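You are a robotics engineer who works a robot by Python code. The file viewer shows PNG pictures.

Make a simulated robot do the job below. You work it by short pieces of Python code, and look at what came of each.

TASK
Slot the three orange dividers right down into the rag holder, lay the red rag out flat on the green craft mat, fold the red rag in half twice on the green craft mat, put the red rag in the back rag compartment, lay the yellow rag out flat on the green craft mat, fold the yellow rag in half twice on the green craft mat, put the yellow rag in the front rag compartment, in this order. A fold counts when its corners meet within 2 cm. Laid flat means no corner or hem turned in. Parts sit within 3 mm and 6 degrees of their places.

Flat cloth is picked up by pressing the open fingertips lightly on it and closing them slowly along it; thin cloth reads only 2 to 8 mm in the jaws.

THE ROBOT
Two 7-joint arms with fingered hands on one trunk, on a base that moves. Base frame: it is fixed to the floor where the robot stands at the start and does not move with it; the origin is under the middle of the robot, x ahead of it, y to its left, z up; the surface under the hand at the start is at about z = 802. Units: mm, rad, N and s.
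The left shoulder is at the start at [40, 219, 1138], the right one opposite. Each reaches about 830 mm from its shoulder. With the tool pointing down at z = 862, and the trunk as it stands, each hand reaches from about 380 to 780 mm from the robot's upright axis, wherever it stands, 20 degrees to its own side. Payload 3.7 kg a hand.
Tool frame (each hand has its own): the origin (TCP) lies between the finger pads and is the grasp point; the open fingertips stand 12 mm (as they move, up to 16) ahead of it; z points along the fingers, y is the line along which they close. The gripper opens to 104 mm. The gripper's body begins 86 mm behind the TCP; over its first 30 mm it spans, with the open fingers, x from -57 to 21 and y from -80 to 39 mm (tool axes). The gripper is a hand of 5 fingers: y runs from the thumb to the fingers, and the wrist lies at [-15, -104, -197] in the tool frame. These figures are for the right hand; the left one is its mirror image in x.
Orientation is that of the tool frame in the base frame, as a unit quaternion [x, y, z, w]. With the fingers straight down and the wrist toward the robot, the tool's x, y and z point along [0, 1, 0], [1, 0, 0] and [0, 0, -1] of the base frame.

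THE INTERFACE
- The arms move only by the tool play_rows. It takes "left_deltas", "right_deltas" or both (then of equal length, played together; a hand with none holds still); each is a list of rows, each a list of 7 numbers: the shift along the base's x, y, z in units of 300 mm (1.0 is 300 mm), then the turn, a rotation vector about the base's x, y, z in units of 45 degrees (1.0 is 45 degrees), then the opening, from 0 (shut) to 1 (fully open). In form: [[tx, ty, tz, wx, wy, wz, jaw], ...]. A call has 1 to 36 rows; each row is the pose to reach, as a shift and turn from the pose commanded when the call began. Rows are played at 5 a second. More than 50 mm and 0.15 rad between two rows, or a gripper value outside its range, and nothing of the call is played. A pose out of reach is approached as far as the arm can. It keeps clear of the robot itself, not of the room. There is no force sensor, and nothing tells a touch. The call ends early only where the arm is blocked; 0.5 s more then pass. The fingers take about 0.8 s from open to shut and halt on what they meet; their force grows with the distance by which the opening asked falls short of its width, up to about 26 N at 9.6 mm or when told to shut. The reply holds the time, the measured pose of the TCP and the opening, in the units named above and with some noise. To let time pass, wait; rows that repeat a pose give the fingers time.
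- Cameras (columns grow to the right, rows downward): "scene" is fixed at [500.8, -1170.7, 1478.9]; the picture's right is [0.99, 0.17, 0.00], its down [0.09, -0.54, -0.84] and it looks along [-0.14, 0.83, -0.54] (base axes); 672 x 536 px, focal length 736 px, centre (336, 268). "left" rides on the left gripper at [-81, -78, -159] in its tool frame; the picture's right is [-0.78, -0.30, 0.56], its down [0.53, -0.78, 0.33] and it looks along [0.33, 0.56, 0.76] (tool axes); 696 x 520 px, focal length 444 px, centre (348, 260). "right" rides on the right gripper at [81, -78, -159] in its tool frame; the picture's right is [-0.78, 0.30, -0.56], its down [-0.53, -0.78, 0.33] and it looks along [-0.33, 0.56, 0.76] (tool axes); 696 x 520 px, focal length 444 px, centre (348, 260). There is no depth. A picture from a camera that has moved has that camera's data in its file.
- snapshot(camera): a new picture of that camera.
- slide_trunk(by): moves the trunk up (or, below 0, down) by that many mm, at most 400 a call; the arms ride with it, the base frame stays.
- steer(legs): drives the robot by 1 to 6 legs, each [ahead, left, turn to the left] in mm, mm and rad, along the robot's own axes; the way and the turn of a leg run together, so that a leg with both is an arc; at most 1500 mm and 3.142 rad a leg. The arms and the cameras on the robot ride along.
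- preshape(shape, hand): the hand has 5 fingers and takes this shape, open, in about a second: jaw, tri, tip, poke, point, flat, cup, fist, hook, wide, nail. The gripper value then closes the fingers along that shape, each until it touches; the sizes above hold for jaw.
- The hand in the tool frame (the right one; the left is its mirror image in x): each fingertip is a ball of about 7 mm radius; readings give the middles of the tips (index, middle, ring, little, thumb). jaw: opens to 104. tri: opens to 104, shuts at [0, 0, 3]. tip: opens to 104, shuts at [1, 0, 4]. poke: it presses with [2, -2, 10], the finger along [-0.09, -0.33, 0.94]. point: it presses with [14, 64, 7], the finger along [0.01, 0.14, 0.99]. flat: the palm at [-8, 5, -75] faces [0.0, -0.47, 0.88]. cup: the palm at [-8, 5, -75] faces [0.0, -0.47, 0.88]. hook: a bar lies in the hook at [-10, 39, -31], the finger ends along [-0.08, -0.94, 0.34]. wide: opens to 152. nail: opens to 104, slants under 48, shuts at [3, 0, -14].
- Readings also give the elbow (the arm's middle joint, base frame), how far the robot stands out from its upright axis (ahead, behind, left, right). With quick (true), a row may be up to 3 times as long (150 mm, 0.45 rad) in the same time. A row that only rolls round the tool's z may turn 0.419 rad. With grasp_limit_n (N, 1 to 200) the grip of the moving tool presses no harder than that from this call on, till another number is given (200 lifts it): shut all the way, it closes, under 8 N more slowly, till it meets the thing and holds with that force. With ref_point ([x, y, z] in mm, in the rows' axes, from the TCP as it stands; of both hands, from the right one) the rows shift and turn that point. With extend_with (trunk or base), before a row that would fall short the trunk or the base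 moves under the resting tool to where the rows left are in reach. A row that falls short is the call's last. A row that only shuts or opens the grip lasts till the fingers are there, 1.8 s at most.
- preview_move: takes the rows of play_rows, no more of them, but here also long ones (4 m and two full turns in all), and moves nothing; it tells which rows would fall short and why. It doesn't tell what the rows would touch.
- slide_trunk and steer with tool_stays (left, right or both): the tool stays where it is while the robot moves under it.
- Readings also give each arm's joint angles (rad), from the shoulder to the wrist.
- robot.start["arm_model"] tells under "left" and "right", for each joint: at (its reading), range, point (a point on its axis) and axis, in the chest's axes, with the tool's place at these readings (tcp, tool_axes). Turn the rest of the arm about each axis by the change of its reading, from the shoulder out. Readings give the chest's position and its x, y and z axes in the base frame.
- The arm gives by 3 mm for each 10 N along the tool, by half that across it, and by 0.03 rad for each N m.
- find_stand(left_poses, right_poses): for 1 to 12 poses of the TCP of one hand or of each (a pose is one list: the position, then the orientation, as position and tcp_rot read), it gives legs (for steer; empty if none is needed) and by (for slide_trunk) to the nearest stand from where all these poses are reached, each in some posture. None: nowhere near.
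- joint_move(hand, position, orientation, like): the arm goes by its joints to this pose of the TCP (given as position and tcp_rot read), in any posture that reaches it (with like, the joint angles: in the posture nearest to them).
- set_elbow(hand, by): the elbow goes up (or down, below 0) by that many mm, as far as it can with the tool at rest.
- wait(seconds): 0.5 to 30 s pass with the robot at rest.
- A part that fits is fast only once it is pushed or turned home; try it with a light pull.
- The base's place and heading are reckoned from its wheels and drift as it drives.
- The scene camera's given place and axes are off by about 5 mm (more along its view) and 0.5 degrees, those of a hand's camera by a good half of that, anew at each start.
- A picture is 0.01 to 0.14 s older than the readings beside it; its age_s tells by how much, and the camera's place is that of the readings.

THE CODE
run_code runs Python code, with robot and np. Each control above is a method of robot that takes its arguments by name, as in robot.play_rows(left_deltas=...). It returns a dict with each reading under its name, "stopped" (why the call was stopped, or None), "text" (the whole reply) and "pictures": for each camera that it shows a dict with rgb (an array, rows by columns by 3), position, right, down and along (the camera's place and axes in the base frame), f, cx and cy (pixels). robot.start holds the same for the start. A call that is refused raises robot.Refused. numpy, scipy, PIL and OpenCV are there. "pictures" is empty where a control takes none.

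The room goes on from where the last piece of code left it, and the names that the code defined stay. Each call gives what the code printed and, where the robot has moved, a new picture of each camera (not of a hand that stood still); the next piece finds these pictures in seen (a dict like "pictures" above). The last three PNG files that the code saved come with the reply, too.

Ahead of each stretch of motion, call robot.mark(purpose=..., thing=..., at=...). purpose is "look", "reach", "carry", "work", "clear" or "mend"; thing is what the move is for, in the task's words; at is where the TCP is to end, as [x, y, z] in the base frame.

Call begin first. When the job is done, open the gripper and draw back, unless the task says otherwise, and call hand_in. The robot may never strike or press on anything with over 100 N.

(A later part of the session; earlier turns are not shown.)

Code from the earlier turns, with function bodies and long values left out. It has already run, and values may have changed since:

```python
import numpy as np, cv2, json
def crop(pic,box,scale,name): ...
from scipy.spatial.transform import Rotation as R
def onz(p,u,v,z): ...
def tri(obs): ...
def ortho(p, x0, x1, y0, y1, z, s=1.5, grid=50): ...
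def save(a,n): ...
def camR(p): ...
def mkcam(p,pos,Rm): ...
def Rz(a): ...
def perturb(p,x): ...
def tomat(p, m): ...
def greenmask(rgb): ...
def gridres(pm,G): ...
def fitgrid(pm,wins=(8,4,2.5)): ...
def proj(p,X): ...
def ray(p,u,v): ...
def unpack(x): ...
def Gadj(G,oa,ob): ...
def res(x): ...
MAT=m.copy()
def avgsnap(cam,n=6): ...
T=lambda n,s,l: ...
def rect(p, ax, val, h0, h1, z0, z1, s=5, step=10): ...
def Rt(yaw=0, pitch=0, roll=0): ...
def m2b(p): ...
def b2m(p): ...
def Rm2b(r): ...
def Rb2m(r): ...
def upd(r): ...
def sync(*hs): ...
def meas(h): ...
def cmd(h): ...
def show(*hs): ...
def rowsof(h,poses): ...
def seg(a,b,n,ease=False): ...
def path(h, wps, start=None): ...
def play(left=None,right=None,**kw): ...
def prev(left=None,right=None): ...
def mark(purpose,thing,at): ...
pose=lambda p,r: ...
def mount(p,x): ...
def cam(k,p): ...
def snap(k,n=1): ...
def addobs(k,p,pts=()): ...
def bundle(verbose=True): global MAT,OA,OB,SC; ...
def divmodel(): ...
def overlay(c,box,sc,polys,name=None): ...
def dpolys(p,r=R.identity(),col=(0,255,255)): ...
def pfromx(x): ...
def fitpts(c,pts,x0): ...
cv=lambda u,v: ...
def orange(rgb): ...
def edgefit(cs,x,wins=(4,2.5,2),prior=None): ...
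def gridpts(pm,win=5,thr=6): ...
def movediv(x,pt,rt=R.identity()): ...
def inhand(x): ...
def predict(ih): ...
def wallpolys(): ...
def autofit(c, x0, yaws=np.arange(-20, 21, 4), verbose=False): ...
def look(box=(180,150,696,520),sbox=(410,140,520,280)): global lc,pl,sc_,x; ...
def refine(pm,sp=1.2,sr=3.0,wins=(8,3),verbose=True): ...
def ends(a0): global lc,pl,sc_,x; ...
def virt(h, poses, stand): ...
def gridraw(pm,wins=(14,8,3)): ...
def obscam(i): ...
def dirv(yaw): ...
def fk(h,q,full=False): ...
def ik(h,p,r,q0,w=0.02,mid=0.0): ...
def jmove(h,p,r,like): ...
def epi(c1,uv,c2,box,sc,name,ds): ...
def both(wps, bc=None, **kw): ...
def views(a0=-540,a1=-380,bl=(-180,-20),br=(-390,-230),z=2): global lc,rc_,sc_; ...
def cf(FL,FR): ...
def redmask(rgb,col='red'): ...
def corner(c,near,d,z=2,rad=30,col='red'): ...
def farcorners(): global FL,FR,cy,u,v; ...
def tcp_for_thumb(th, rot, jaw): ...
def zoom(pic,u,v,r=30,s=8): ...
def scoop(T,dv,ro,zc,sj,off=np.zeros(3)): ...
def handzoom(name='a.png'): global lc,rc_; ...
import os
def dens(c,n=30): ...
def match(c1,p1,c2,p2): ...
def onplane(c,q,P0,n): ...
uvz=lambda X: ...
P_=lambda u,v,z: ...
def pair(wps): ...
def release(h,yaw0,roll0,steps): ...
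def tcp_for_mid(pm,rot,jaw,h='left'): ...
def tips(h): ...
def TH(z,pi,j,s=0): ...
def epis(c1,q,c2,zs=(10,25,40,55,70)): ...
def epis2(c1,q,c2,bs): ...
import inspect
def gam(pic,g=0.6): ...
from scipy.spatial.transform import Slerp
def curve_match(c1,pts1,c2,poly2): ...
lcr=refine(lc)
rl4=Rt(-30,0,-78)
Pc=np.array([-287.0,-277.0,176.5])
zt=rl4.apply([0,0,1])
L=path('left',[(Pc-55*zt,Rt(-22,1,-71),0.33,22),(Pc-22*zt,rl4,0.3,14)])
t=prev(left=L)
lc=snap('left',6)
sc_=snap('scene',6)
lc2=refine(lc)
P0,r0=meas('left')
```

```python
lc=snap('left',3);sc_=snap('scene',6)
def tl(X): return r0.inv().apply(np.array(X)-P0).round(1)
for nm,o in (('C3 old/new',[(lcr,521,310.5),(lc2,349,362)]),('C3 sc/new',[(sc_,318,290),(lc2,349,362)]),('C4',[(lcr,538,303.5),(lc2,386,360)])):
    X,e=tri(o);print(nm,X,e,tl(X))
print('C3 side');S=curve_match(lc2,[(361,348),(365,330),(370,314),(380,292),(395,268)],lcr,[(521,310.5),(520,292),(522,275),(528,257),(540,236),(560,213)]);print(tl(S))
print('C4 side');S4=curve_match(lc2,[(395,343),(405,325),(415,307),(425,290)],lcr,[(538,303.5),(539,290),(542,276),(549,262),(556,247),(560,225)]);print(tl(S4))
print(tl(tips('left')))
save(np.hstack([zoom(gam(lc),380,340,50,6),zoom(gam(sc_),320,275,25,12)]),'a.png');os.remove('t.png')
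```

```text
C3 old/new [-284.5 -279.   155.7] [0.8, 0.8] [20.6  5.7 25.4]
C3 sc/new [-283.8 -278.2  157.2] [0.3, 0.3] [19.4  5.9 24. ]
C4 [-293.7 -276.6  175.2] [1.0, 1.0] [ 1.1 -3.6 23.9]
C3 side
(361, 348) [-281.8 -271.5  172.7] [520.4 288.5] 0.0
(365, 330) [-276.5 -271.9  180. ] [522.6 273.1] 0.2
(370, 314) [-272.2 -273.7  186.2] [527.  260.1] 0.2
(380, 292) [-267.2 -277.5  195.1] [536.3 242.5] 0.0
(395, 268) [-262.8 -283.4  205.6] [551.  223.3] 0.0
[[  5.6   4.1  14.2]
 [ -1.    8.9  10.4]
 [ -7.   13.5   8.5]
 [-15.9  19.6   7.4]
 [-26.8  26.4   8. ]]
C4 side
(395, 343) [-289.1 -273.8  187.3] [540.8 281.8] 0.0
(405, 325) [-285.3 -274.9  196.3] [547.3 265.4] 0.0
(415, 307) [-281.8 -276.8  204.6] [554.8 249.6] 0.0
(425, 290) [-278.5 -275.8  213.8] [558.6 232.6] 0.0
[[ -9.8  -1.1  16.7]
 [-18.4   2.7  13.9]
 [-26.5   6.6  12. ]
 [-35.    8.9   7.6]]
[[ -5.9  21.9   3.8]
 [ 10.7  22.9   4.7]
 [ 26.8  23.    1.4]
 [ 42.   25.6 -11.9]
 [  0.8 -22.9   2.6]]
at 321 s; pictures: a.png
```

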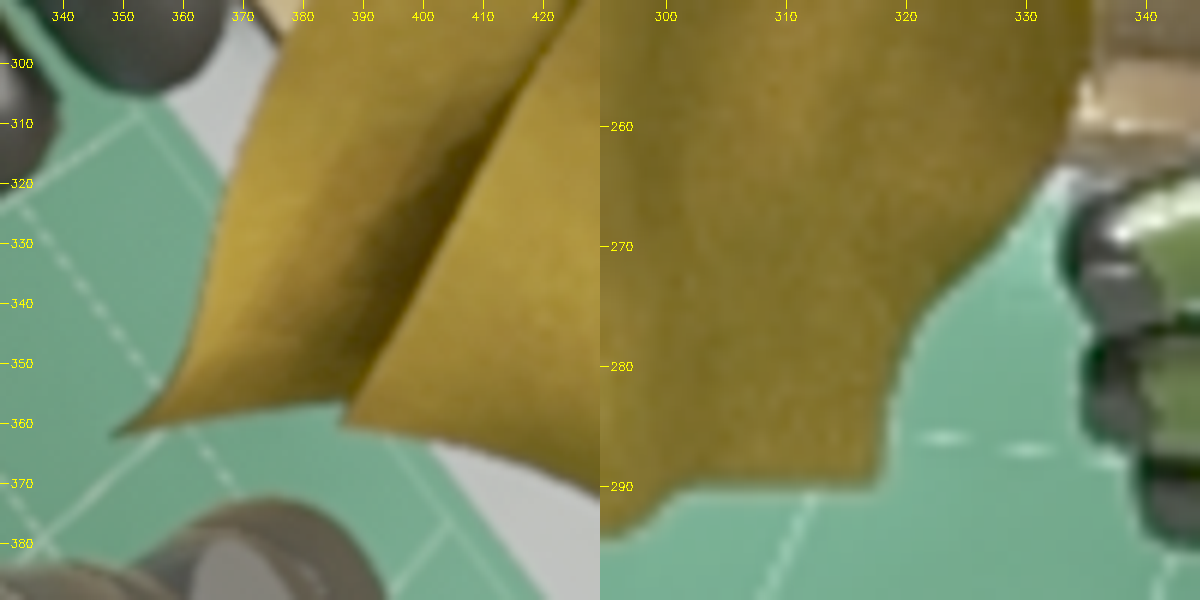

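```python
pc,rc=cmd('left')
Pt=pc+r0.apply([9.8,5.5,22.0])
L=path('left',[(Pt,rc,0.27,9)])+[(Pt,rc,j) for j in (0.19,0.11,0.04,0)]
mark('reach','yellow rag',Pt);play(left=L,grasp_limit_n=9);show('left')
lc=snap('left',4);sc_=snap('scene',6)
crop(gam(lc,0.6),(290,250,470,430),5,'a.png');crop(gam(sc_,0.5),(270,220,370,320),9,'c.png')
```

```text
left at [-281.5  -277.72  167.79] err [-0.11  0.21  0.9 ] rot err deg [ 0.09  0.32 -0.13] gap 0.0 q [1.656, 0.447, -2.283, 1.236, 0.698, 0.829, 2.347] t 324.5
at 325 s; pictures: scene, left, a.png, c.png
```

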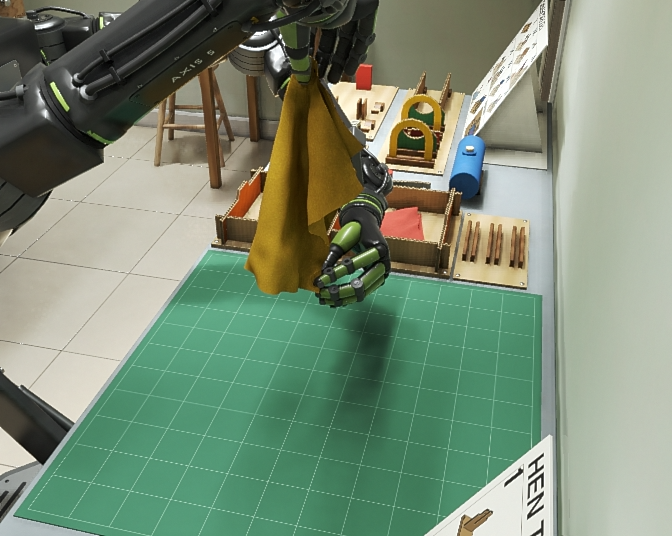

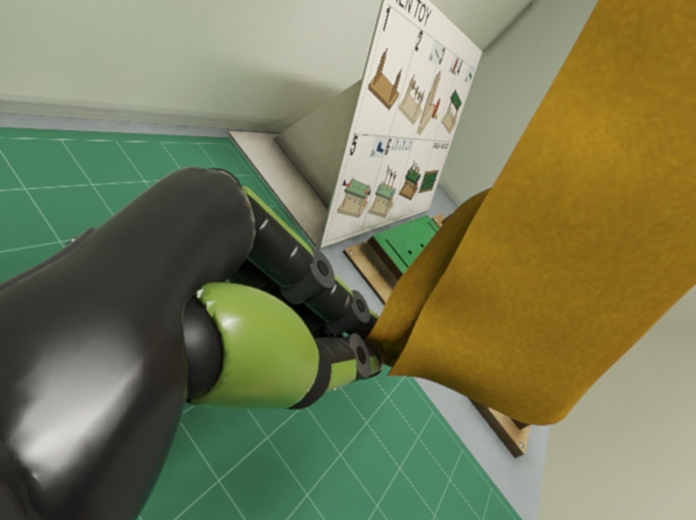

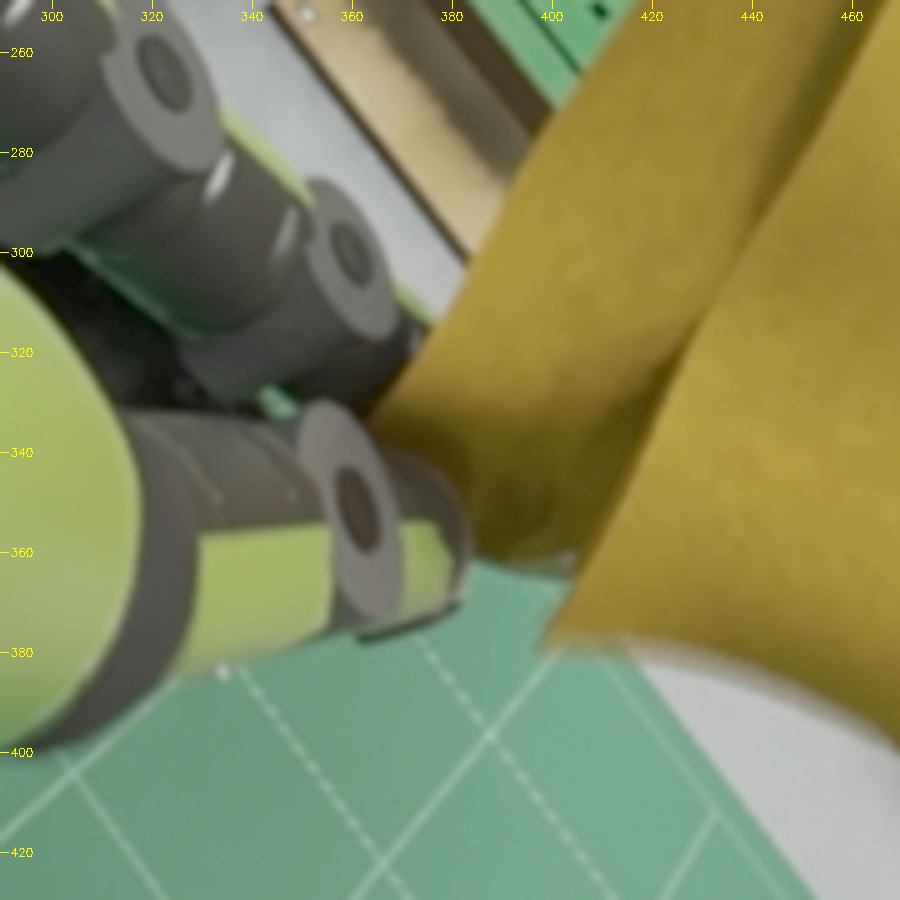

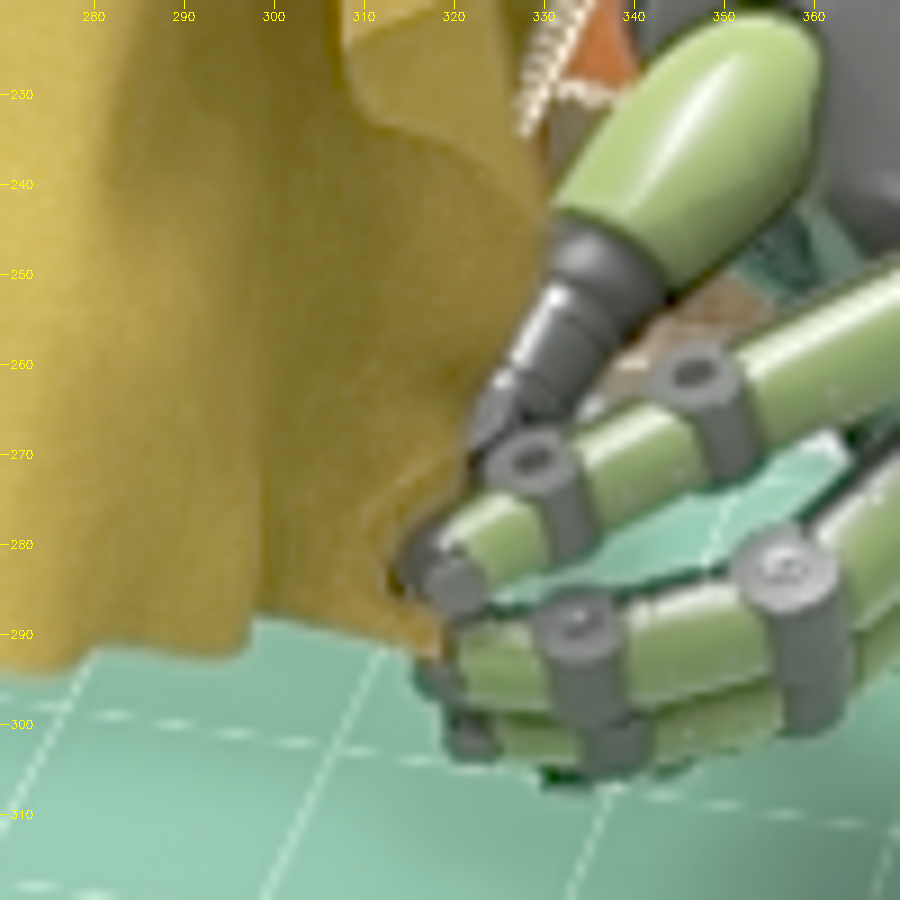

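```python
def swing(pR1,d1,rL1,rR1,n):
    pL0,rL0=cmd('left');pR0,rR0=cmd('right');d0=pL0-pR0;d1=np.array(d1,float);pR1=np.array(pR1,float);L=[];Rr=[]
    for i in range(1,n+1):
        t=i/n; t=t*t*(3-2*t)*0.5+t*0.5
        u0,u1=d0/np.linalg.norm(d0),d1/np.linalg.norm(d1);om=np.arccos(u0@u1)
        u=(np.sin((1-t)*om)*u0+np.sin(t*om)*u1)/np.sin(om)
        rad=np.linalg.norm(d1)+(np.linalg.norm(d0)-np.linalg.norm(d1))*(1-t)**4
        pr=pR0+(pR1-pR0)*t
        L.append((pr+u*rad,Slerp([0,1],R.concatenate([rL0,rL1]))(t),0));Rr.append((pr,Slerp([0,1],R.concatenate([rR0,rR1]))(t),0))
    return L,Rr
L,Rr=swing([-265,-430,300],[-50,205,80],Rt(8,12,-35),Rt(25,12,25),16)
print(np.round([l[0] for l in L]))
t=prev(left=L,right=Rr);print(t[:300])
if t.startswith('every'):
    mark('work','yellow rag',L[-1][0]);play(left=L,right=Rr);show()
```

```text
[[-285. -266.  172.]
 [-289. -252.  179.]
 [-293. -237.  188.]
 [-298. -222.  198.]
 [-302. -209.  210.]
 [-306. -197.  224.]
 [-310. -187.  239.]
 [-313. -181.  256.]
 [-316. -177.  274.]
 [-318. -177.  292.]
 [-319. -181.  311.]
 [-319. -187.  329.]
 [-318. -196.  345.]
 [-317. -206.  360.]
 [-316. -216.  371.]
 [-315. -225.  380.]]
left hand would fall short: row 10, 11, 12, 13, 14, 15, 16 (row 10: joint 3, 7 at its end (1 is at the shoulder); short by 10.0 mm and 0.052 rad; another posture of the arm reaches the last pose; with extend_with the robot looks for a place from which the rows are in reach)
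left fingertips at the la
at 326 s; pictures: scene
```

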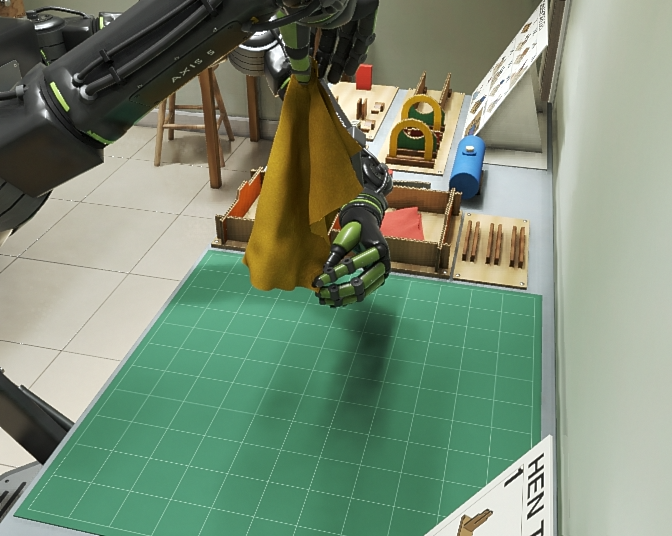

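```python
def reorient(L,keys):
    ts=[k[0] for k in keys];sl=Slerp(ts,R.concatenate([k[1] for k in keys]));n=len(L)
    return [(l[0],sl((i+1)/n),l[2]) for i,l in enumerate(L)]
rL0=cmd('left')[1]
opts={'a':[(0,rL0),(0.5,Rt(-25,0,-35)),(1,Rt(8,12,-25))],
 'b':[(0,rL0),(0.5,Rt(-5,-8,-42)),(1,Rt(8,12,-25))],
 'c':[(0,rL0),(0.5,Rt(5,3,-48)),(1,Rt(8,12,-25))],
 'd':[(0,rL0),(0.6,Rt(-20,-10,-30)),(1,Rt(5,8,-20))]}
for k,v in opts.items():
    L2=reorient(L,v)
    try: print(k,prev(left=L2,right=Rr)[:200].replace('\n',' '))
    except Exception as e: print(k,e)
```

```text
a left hand would fall short: row 9, 10, 11, 12, 13, 14, 15, 16 (row 9: joint 3, 7 at its end (1 is at the shoulder); short by 10.0 mm and 0.052 rad; another posture of the arm reaches the last pose; wi
b left hand would fall short: row 7, 8, 9, 10, 11, 12, 13, 14, 15, 16 (row 7: joint 3, 7 at its end (1 is at the shoulder); short by 13.0 mm and 0.07 rad; another posture of the arm reaches the last pos
c every row is in reach left fingertips at the last pose, as now bent (base frame): [[338.0, -386.0, 1184.0], [336.0, -369.0, 1176.0], [335.0, -351.0, 1171.0], [334.0, -333.0, 1176.0], [331.0, -378.0, 1
d left hand would fall short: row 8, 9, 10, 11, 12, 13, 14, 15, 16 (row 8: joint 3, 7 at its end (1 is at the shoulder); short by 10.0 mm and 0.052 rad; another posture of the arm reaches the last pose;
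at 326 s; pictures: scene
```

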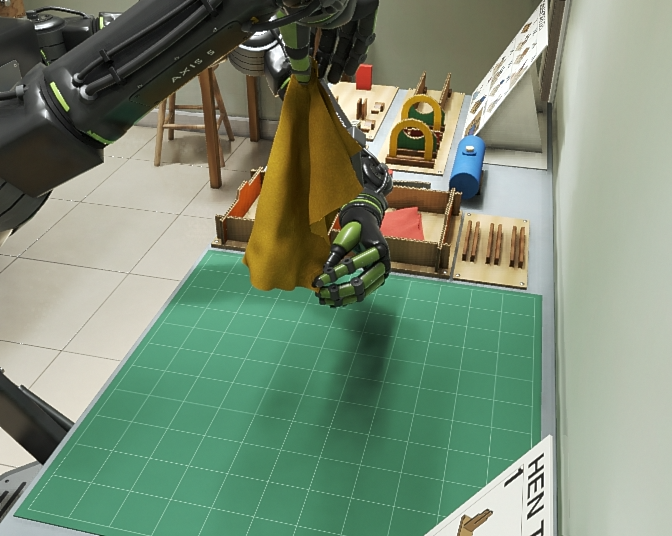

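```python
ok={}
for mid in ((5,3,-48),(5,6,-48),(5,0,-48),(9,3,-48),(1,3,-48),(5,9,-48),(5,3,-53)):
    L2=reorient(L,[(0,rL0),(0.5,Rt(*mid)),(1,Rt(8,12,-25))])
    ok[mid]=prev(left=L2,right=Rr)[:5]
print(ok)
```

```text
{(5, 3, -48): 'every', (5, 6, -48): 'every', (5, 0, -48): 'every', (9, 3, -48): 'every', (1, 3, -48): 'every', (5, 9, -48): 'every', (5, 3, -53): 'every'}
at 326 s; pictures: scene
```

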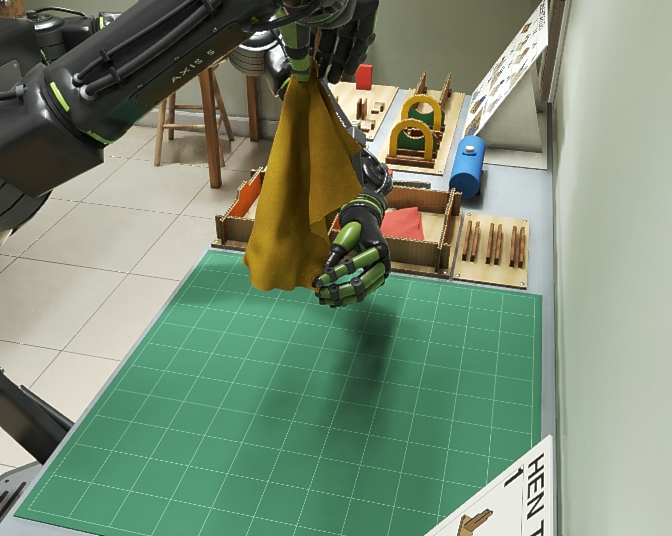

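```python
L2=reorient(L,[(0,rL0),(0.5,Rt(6,5,-49)),(1,Rt(8,12,-25))])
mark('work','yellow rag',L2[-1][0]);play(left=L2,right=Rr);show()
```

```text
left at [-317.4  -226.22  379.99] err [-2.4  -1.22 -0.01] rot err deg [-0.14  0.14  0.18] gap 0.0 q [2.534, 0.546, -2.079, 1.953, 1.442, -0.883, 1.789] t 330.6
right at [-266.8  -431.85  300.49] err [-1.8  -1.85  0.49] rot err deg [-0.32  0.31  0.5 ] gap 3.9 q [1.576, 0.949, -1.223, 1.604, 1.799, -1.002, 0.283] t 330.6
at 331 s; pictures: scene, right, left
```

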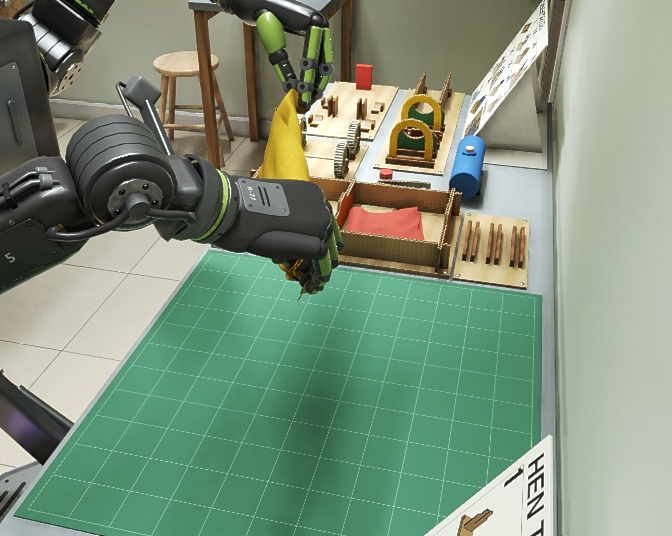

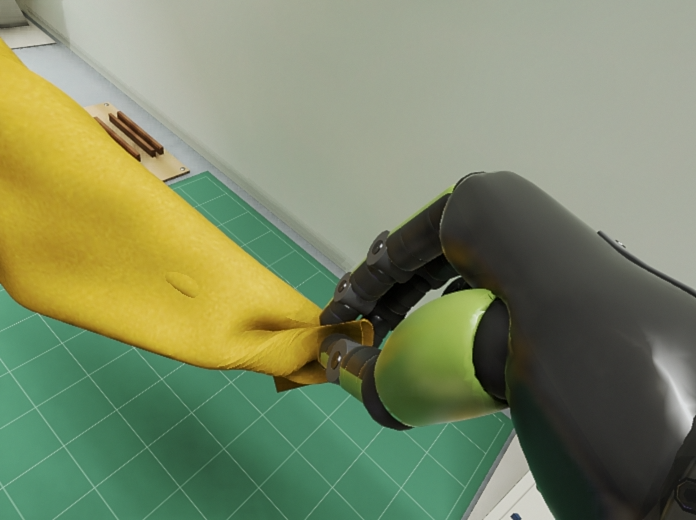

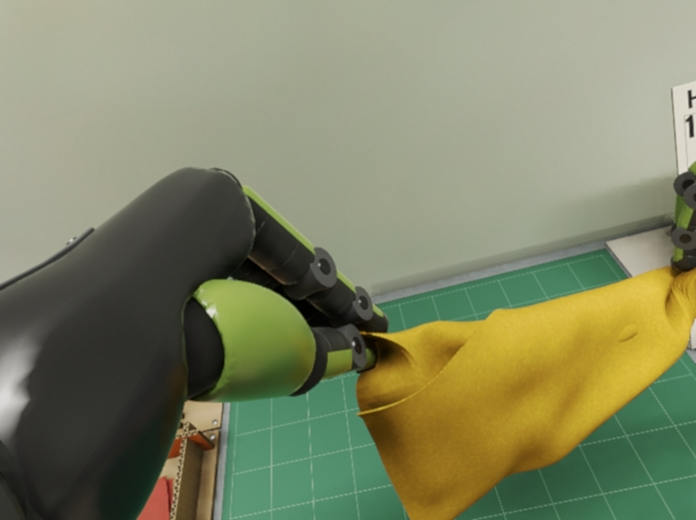

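```python
lc=snap('left',6);rc_=snap('right',6);sc_=snap('scene',6)
crop(gam(lc,1.2),(320,240,696,520),2.8,'a.png');crop(gam(rc_,1.2),(0,30,400,420),2.6,'b.png');crop(gam(sc_),(230,70,360,320),4,'c.png')
```

```text
at 334 s; pictures: a.png, b.png, c.png
```

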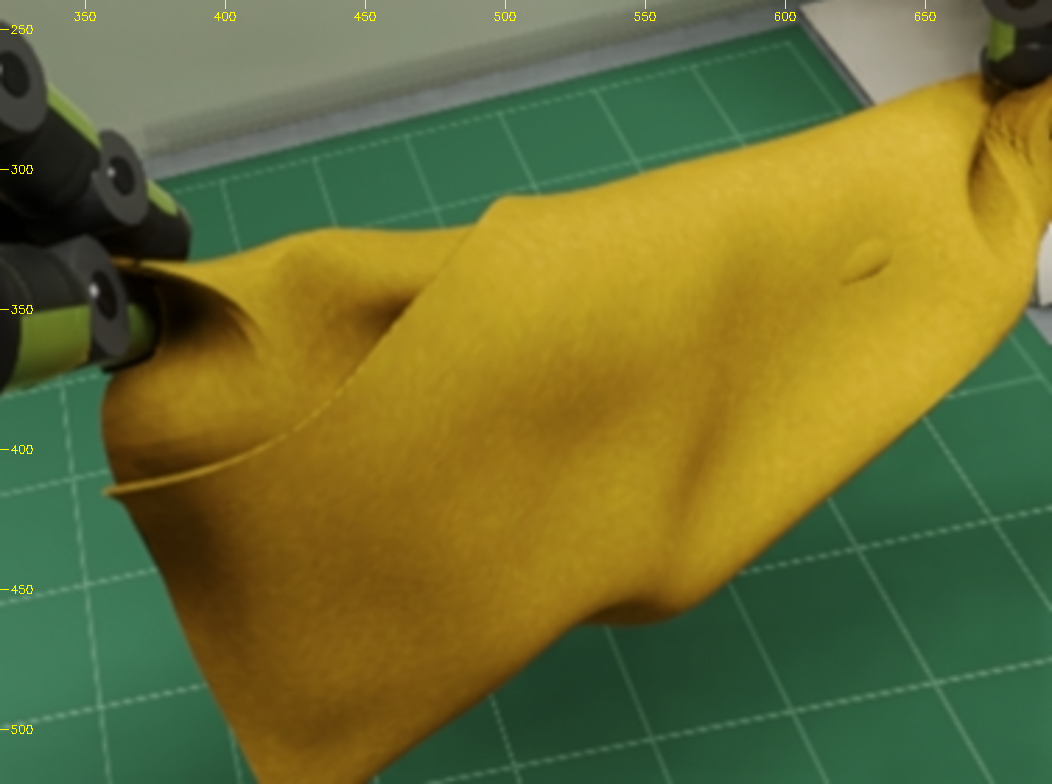

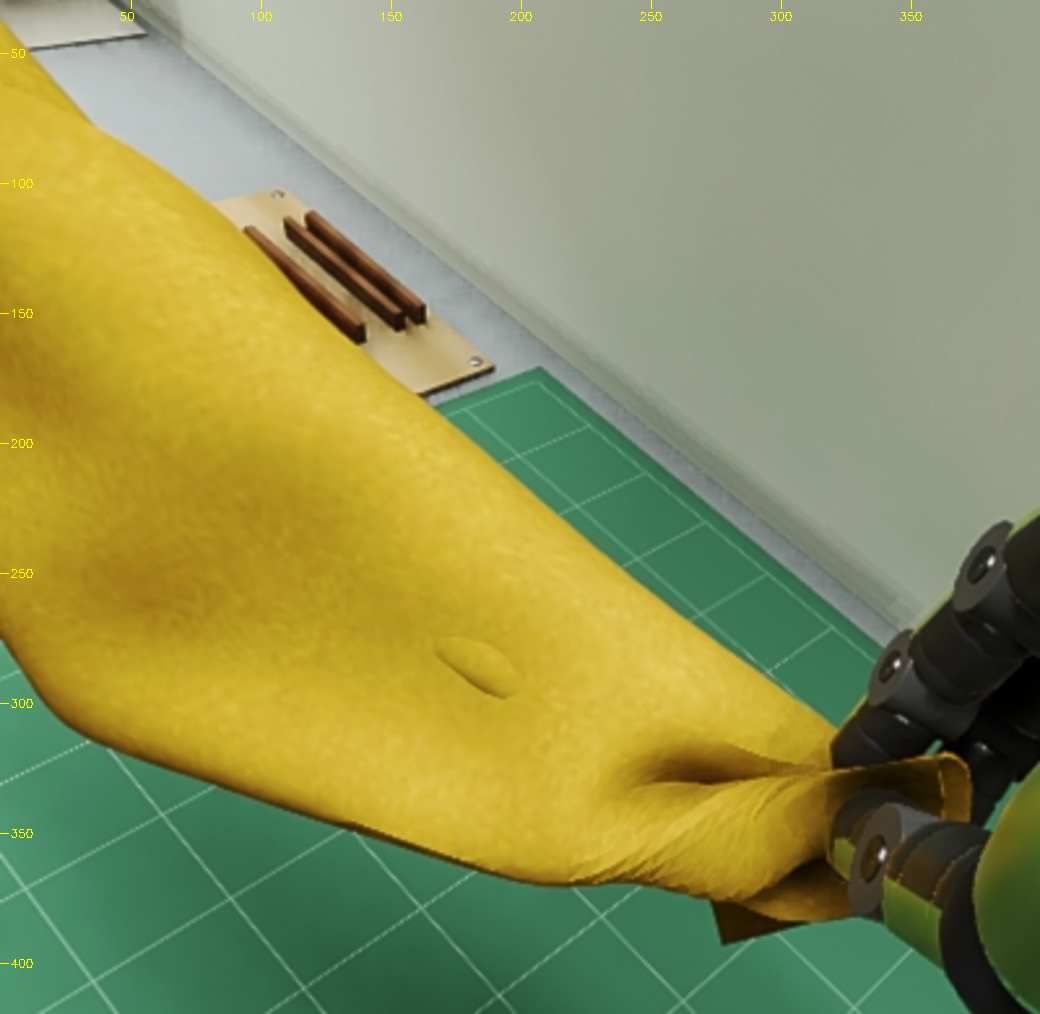

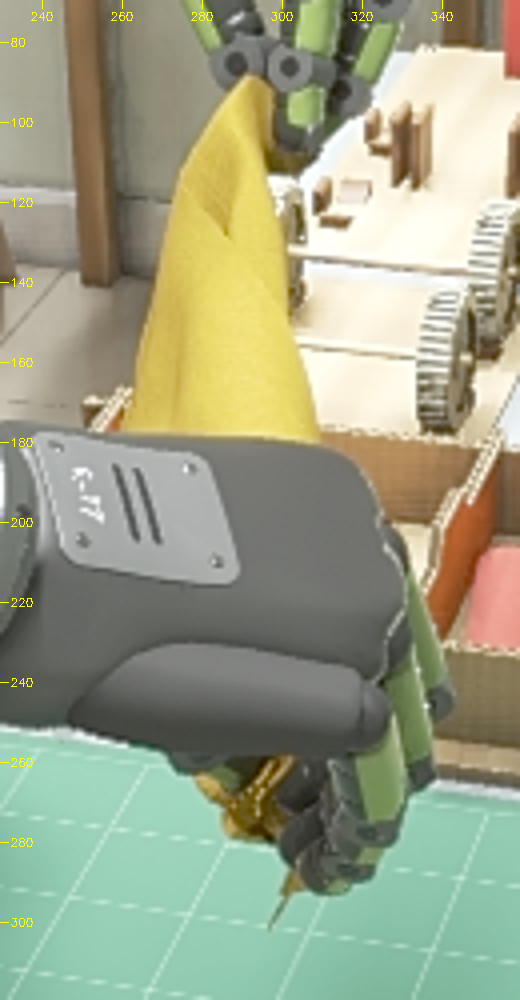

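```python
pL,rL=cmd('left');pR,rR=cmd('right')
rr5=Rt(5,5,52)
Rr=seg((pR,rR,0),(np.array([-285,-385,225.]),rr5,0),7,True)
Rr+=[(np.array([-285,-385,223.]),rr5,0.2),(np.array([-286,-392,220.]),rr5,0.35),(np.array([-290,-408,214.]),rr5,0.35),(np.array([-294,-422,208.]),rr5,0.35)]
L=seg((pL,rL,0),(np.array([-310,-250,412.]),Rt(8,14,-25),0),7,True)
t=prev(left=L,right=Rr);print(t[:200])
if t.startswith('every'):
    mark('reach','yellow rag',Rr[-1][0]);play(left=L,right=Rr);show()
```

```text
every row is in reach
left fingertips at the last pose, as now bent (base frame): [[341.0, -412.0, 1216.0], [340.0, -395.0, 1208.0], [338.0, -377.0, 1204.0], [338.0, -358.0, 1208.0], [334.0, -403.0, 1
left at [-312.6  -249.03  412.49] err [-2.6   0.97  0.49] rot err deg [0.06 0.3  0.13] gap 0.0 q [2.543, 0.475, -2.03, 1.866, 1.482, -0.915, 1.763] t 339.6
right at [-292.69 -424.74  209.09] err [ 1.31 -2.74  1.09] rot err deg [-0.16  0.07  0.43] gap 34.9 q [1.237, 1.131, -1.251, 1.815, 1.822, -0.548, 0.627] t 339.6
at 340 s; pictures: scene, right, left
```

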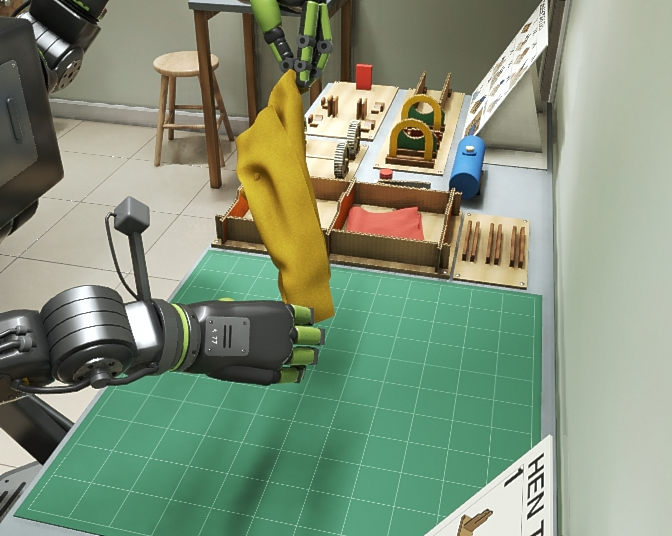

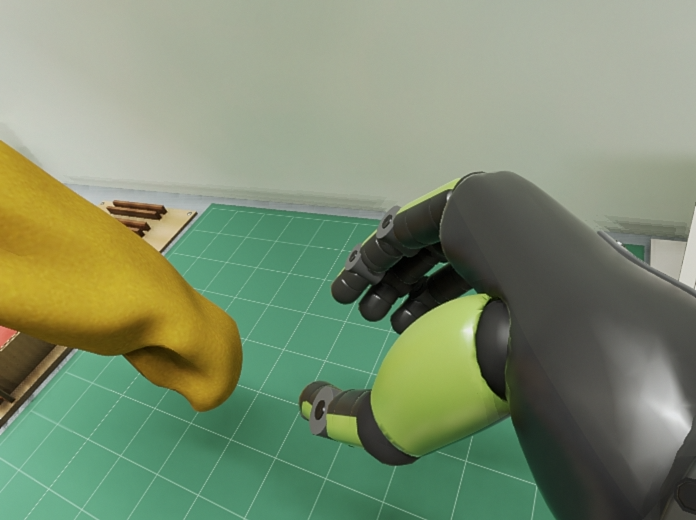

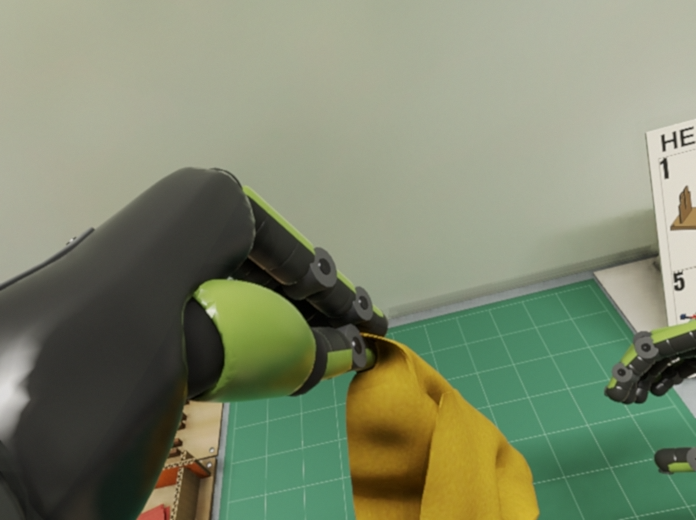

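```python
lc=snap('left',4);rc_=snap('right',4);sc_=snap('scene',6)
crop(gam(lc,0.7),(280,250,696,520),2.4,'a.png');crop(gam(rc_,0.7),(0,0,420,520),2,'b.png');crop(gam(sc_),(210,60,400,380),3.2,'c.png')
```

```text
at 342 s; pictures: a.png, b.png, c.png
```

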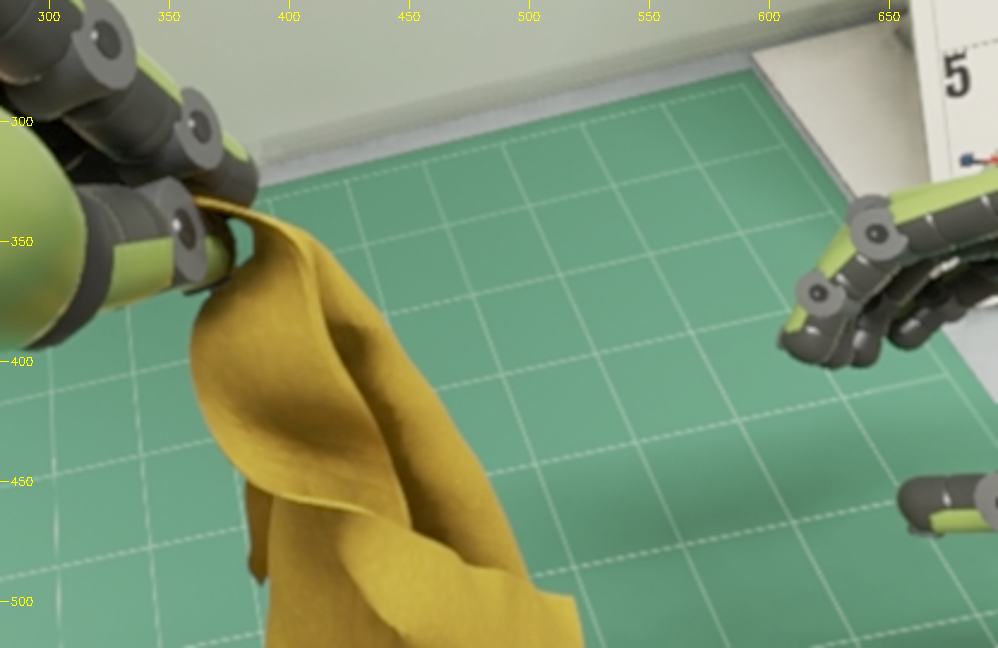

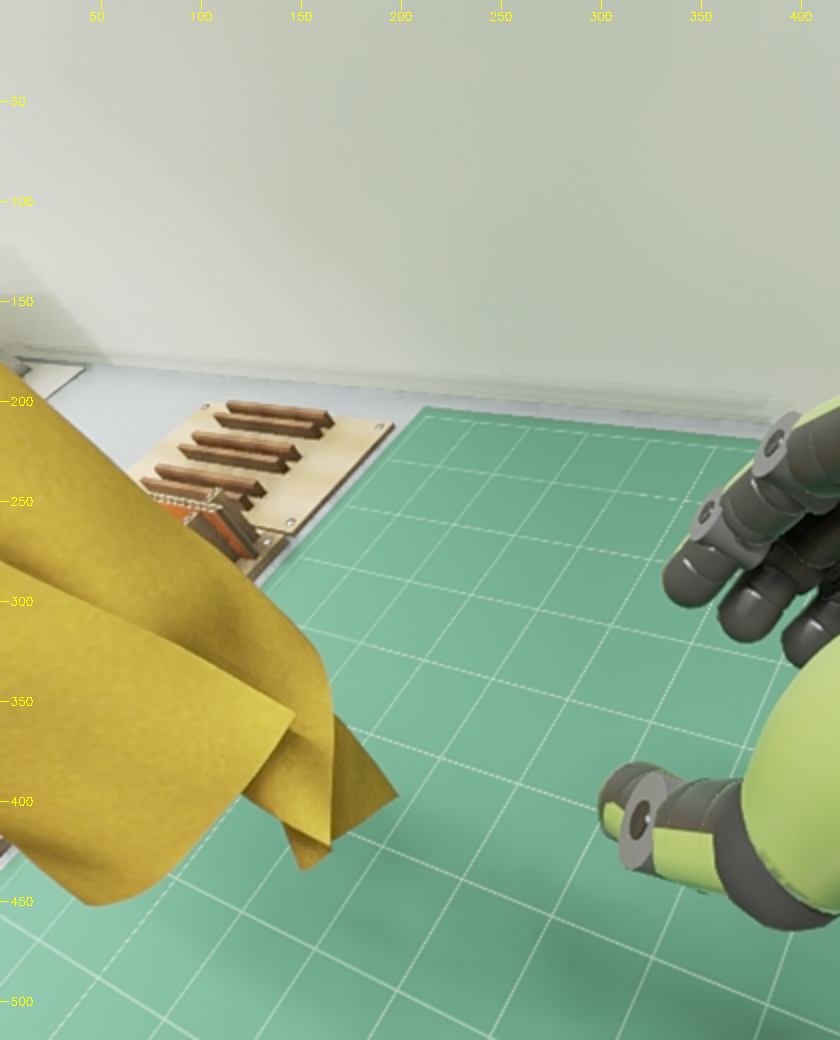

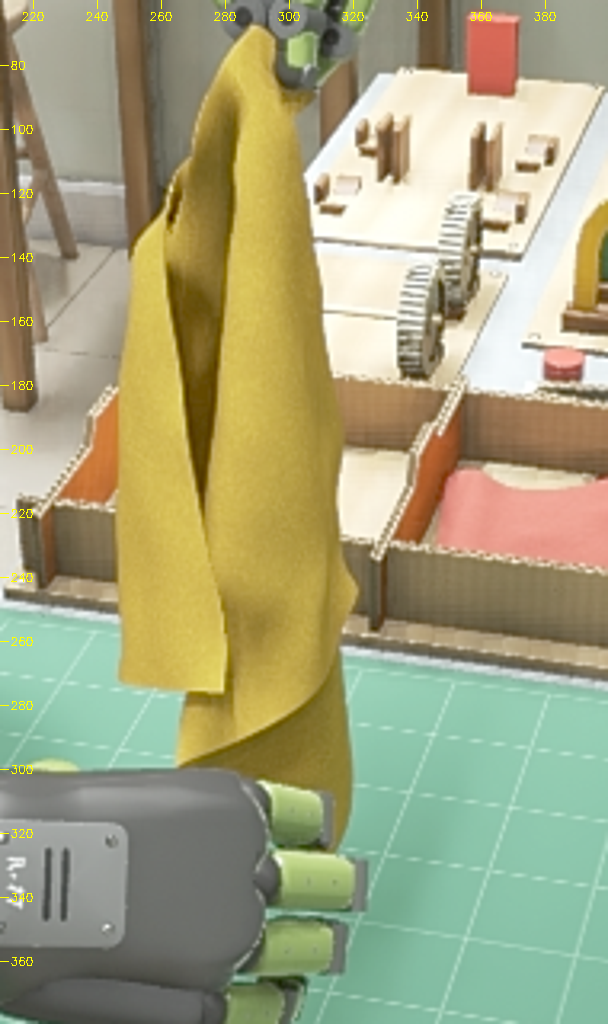

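```python
lc=snap('left',4);rc_=snap('right',6);sc_=snap('scene',6)
crop(gam(lc,0.7),(330,300,600,520),3.5,'a.png');crop(gam(rc_,0.7),(0,200,240,480),4,'b.png');crop(gam(sc_),(230,60,350,320),4,'c.png')
```

```text
at 346 s; pictures: a.png, b.png, c.png
```

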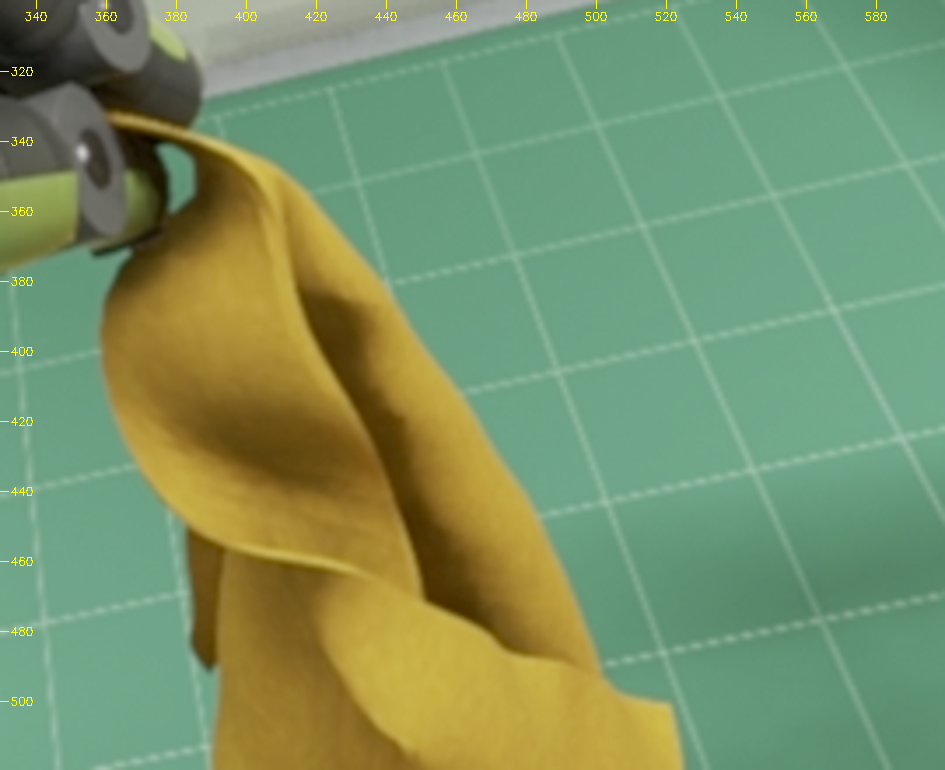

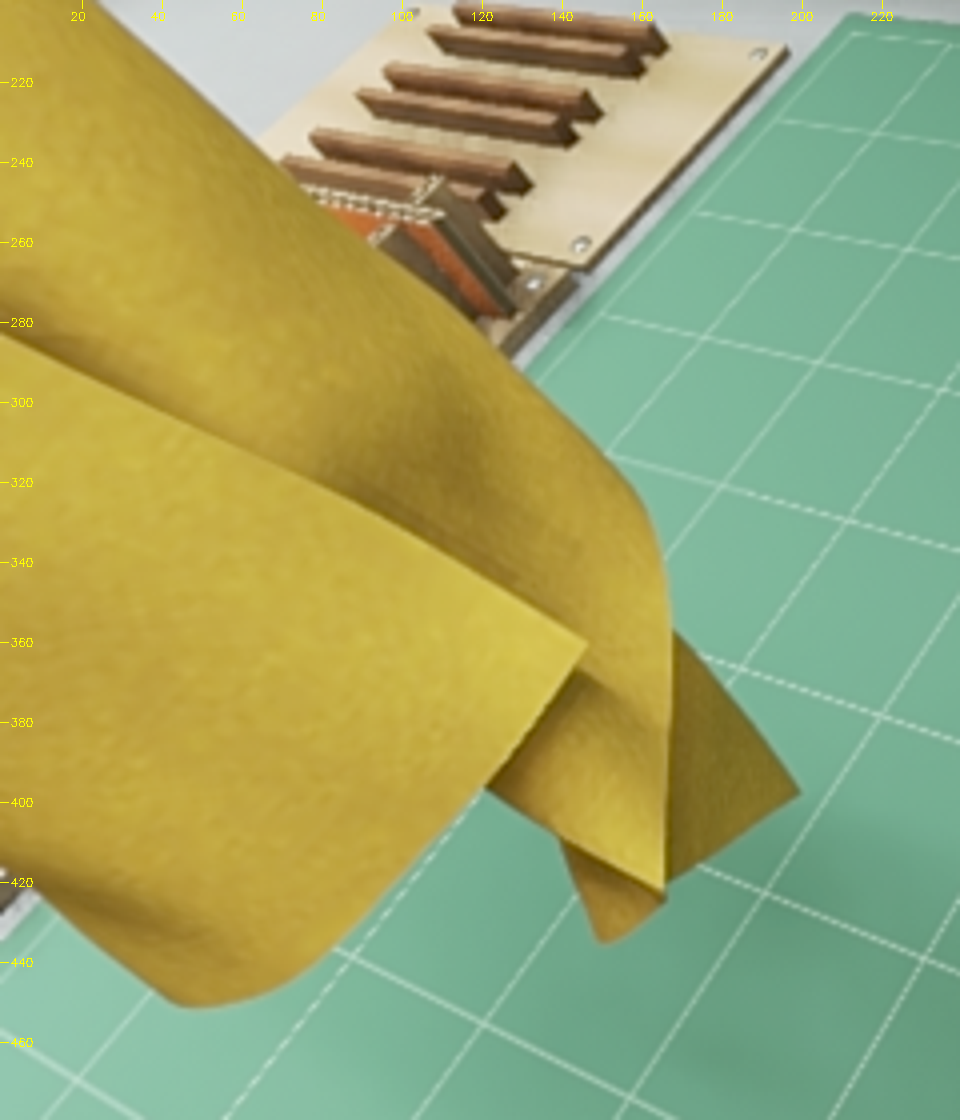

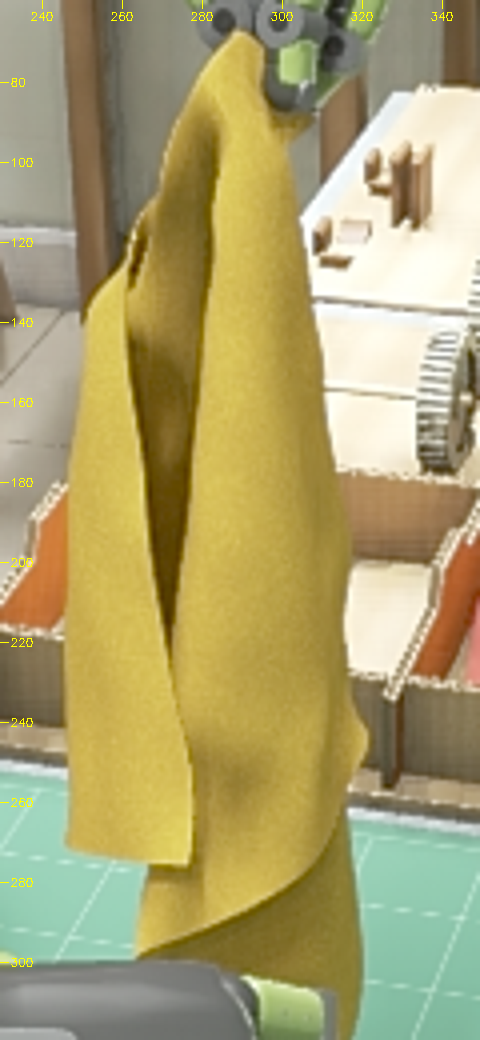

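```python
G=meas('left')[0]
rcr=refine(rc_)
K,e=tri([(rcr,146,361),(sc_,277,275.5),(lc,522,501)]);print('K',K,e,np.linalg.norm(K-G))
X,e=tri([(rcr,165,421),(sc_,263,297)]);print('K2',X,e,np.linalg.norm(X-G))
H1=curve_match(rcr,[(120,346),(90,327),(50,306),(5,285)],sc_,[(277,275),(277,250),(272,218),(266,180),(261,130)])
H2=curve_match(rcr,[(134,379),(121,396),(100,420),(75,444),(48,451)],sc_,[(277,275.5),(260,274),(246,271),(246,255)])
print(tips('right'))
o=np.array(rcr['position']);print(o.round())
for z in (40,60,80): P=onz(rcr,200,397,z);print(P.round(),np.linalg.norm(P-G).round(),proj(sc_,P).round())
```

```text
refine n 324 med 0.04 [ 1.37  0.59 -0.35 -1.96  1.22 -0.82]
K [-322.1 -319.9  199.2] [0.2, 0.3, 0.2] 224.95794020841163
K2 [-338.7 -326.3  169.6] [0.5, 0.5] 256.218889466967
(120, 346) [-323.6 -312.8  212.1] [277.  262.9] 0.2
(90, 327) [-325.  -306.9  227.7] [276.8 248.9] 0.0
(50, 306) [-328.7 -302.6  247.2] [274.2 232.3] 0.0
(5, 285) [-332.8 -297.   264.5] [271.8 216.7] 0.4
(134, 379) [-333.2 -324.4  201.8] [266.4 274.6] 0.0
(121, 396) [-342.  -322.1  199.7] [260. 274.] 0.0
(100, 420) [-355.2 -323.2  201.7] [248.9 271.6] 0.0
(75, 444) [-367.  -302.8  187.2] [246. 271.] 0.8
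(48, 451) [-374.7 -215.7  125.2] [264.7 274.4] 0.0
[[-268.5 -416.   213.2]
 [-266.7 -426.5  199.9]
 [-263.9 -439.3  189.7]
 [-260.  -457.   184.8]
 [-318.5 -425.5  204.6]]
[-375. -506.  363.]
[-285. -226.   40.] 374.0 [327. 338.]
[-291. -243.   60.] 353.0 [320. 334.]
[-297. -260.   80.] 333.0 [312. 329.]
at 346 s; pictures: none, as the robot has not moved
```

```python
K2=tri([(rcr,165,421),(sc_,263,297)])[0]
print('bottom hem');Hb=curve_match(rcr,[(165.5,405),(166,385),(167,360),(163,335),(150,312)],sc_,[(263,297),(285,288),(300,280),(309,275),(314,262),(318,240)])
print('top hem');Ht=curve_match(rcr,[(150,413),(135,405),(122,397)],sc_,[(263,297),(264,285),(266,275),(268,260)])
pL,rL=cmd('left')
for dy in (45,60):
    L=seg((pL,rL,0),(np.array([-310,-250,440.]),R.from_euler('z',dy,degrees=True)*rL,0),10,True)
    Rz=R.from_euler('z',dy,degrees=True);Kn=Rz.apply(K2-G)+L[-1][0]
    for ro in (90,105):
        r_=Rt(-72+dy,0,ro)
        Rr=path('right',[(Kn-60*r_.apply([0,0,1]),r_,0.25,25,10),(Kn+[0,0,12],r_,0.25,15)])
        print(dy,ro,Kn.round(),len(Rr),prev(left=L,right=Rr)[:200].replace('\n',' '))
```

```text
bottom hem
(165.5, 405) [-332.3 -323.8  172.8] [268.3 294.8] 0.2
(166, 385) [-323.1 -317.2  175. ] [277.4 291.1] 0.2
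(167, 360) [-311.9 -311.8  180. ] [287.6 286.6] 0.2
(163, 335) [-299.9 -299.9  183.5] [300. 280.] 0.2
(150, 312) [-290.7 -284.3  188.8] [310.7 270.5] 0.2
top hem
(150, 413) [-339.3 -320.4  175.2] [263.5 290.8] 0.2
(135, 405) [-339.8 -315.   182.1] [264.3 283.3] 0.0
(122, 397) [-339.8 -309.5  187.5] [265.6 277.1] 0.0
Traceback (most recent call last):
  File "code196", line 10, in <module>
    Rr=path('right',[(Kn-60*r_.apply([0,0,1]),r_,0.25,25,10),(Kn+[0,0,12],r_,0.25,15)])
  File "code9", line 35, in path
    cur=start or (*cmd(h),JAW[h]); out=[]
                   ~~~^^^
  File "code9", line 18, in cmd
    def cmd(h): return b2m(CMD[h][0]),Rb2m(CMD[h][1])
                       ~~~^^^^^^^^^^^
  File "code9", line 8, in b2m
    def b2m(p): return Rz(MAT[3]).T@(np.array(p,float)-MAT[:3])
                       ~~^^^^^^^^
TypeError: 'scipy.spatial.transform._rotation.Rotation' object is not callable
at 346 s; pictures: none, as the robot has not moved
```

```python
def Rz(a): return np.array([[np.cos(a),-np.sin(a),0],[np.sin(a),np.cos(a),0],[0,0,1.]])
print(MAT);show()
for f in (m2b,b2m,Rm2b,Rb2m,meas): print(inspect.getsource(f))
import types
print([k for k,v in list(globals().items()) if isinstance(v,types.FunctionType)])
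```

```text
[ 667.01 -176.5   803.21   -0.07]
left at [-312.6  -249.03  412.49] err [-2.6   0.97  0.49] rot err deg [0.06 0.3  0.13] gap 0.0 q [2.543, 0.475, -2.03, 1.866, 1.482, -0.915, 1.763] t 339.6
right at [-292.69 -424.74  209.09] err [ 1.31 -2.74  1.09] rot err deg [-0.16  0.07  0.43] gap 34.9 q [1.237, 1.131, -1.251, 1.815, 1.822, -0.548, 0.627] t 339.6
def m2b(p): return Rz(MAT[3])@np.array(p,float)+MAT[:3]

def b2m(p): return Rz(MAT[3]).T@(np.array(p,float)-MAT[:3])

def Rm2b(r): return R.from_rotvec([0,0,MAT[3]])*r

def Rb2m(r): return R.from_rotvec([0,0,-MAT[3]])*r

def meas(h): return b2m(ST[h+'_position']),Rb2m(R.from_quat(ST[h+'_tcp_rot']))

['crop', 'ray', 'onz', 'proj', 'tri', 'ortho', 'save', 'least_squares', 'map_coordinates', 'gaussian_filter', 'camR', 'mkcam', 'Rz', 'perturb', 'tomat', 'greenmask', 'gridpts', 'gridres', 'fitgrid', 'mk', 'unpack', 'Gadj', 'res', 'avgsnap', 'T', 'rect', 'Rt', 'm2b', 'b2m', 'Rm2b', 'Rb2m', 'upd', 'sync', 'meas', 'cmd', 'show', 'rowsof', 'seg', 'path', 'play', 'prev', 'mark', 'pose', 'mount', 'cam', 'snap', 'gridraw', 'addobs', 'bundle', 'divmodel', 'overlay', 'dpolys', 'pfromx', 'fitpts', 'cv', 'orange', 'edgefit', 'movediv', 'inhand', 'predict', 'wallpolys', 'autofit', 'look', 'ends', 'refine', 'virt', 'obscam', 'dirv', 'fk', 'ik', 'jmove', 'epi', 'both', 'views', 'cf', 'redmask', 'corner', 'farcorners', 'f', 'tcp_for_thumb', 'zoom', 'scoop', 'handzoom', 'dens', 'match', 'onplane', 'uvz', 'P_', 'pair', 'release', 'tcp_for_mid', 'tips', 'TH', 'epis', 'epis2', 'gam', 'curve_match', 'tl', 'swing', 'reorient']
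at 346 s; pictures: none, as the robot has not moved
```

```python
lcr=refine(lc)
G=meas('left')[0]
for nm,o in (('Ltip/bump',[(lcr,389,491),(sc_,322,245)]),('Ltip/low',[(lcr,389,491),(rcr,200,397)]),('Ltip/150,434',[(lcr,389,491),(rcr,150,434)])):
    X,e=tri(o);print(nm,X,e,np.linalg.norm(X-G).round(),proj(sc_,X).round(),proj(rcr,X).round())
for b in (-200,-220,-240,-260,-280):
    P=onplane(sc_,(322,245),np.array([0,b,0.]),np.array([0,1.,0]));print(P.round(),np.linalg.norm(P-G).round(),proj(lcr,P).round(),proj(rcr,P).round())
print(proj(lcr,K2),proj(lcr,Hb).round(),proj(lcr,Ht).round())
sc_=snap('scene',16);rc_=snap('right',10);lc=snap('left',10)
def stretch(pic,lo,hi):
    p=dict(pic);g=pic['rgb'].astype(float);p['rgb']=np.clip((g-lo)/(hi-lo)*255,0,255).astype(np.uint8);return p
crop(stretch(sc_,0,170),(240,190,335,325),8,'a.png');crop(stretch(rc_,0,190),(100,330,210,445),8,'b.png');crop(stretch(lc,0,200),(345,320,535,520),5,'c.png')
```

```text
refine n 305 med 0.04 [ 1.   -1.48  0.21  1.58  1.76 -0.59]
Ltip/bump [-292.6 -226.2  189.7] [1.1, 1.1] 225.0 [321. 245.] [ 87. 297.]
Ltip/low [-261.2 -210.8   32.5] [21.5, 21.5] 385.0 [346. 339.] [207. 374.]
Ltip/150,434 [-298.2 -225.1   87.9] [39.0, 39.0] 326.0 [318. 309.] [162. 382.]
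[-298. -200.  174.] 244.0 [362. 510.] [ 72. 311.]
[-293. -220.  187.] 229.0 [381. 493.] [ 84. 299.]
[-288. -240.  199.] 215.0 [402. 476.] [ 96. 286.]
[-283. -260.  212.] 203.0 [423. 457.] [110. 271.]
[-278. -280.  224.] 194.0 [446. 438.] [126. 255.]
[537.38 537.44] [[531. 527.]
 [517. 514.]
 [504. 498.]
 [483. 483.]
 [460. 472.]] [[530. 538.]
 [523. 537.]
 [515. 537.]]
at 349 s; pictures: a.png, b.png, c.png
```

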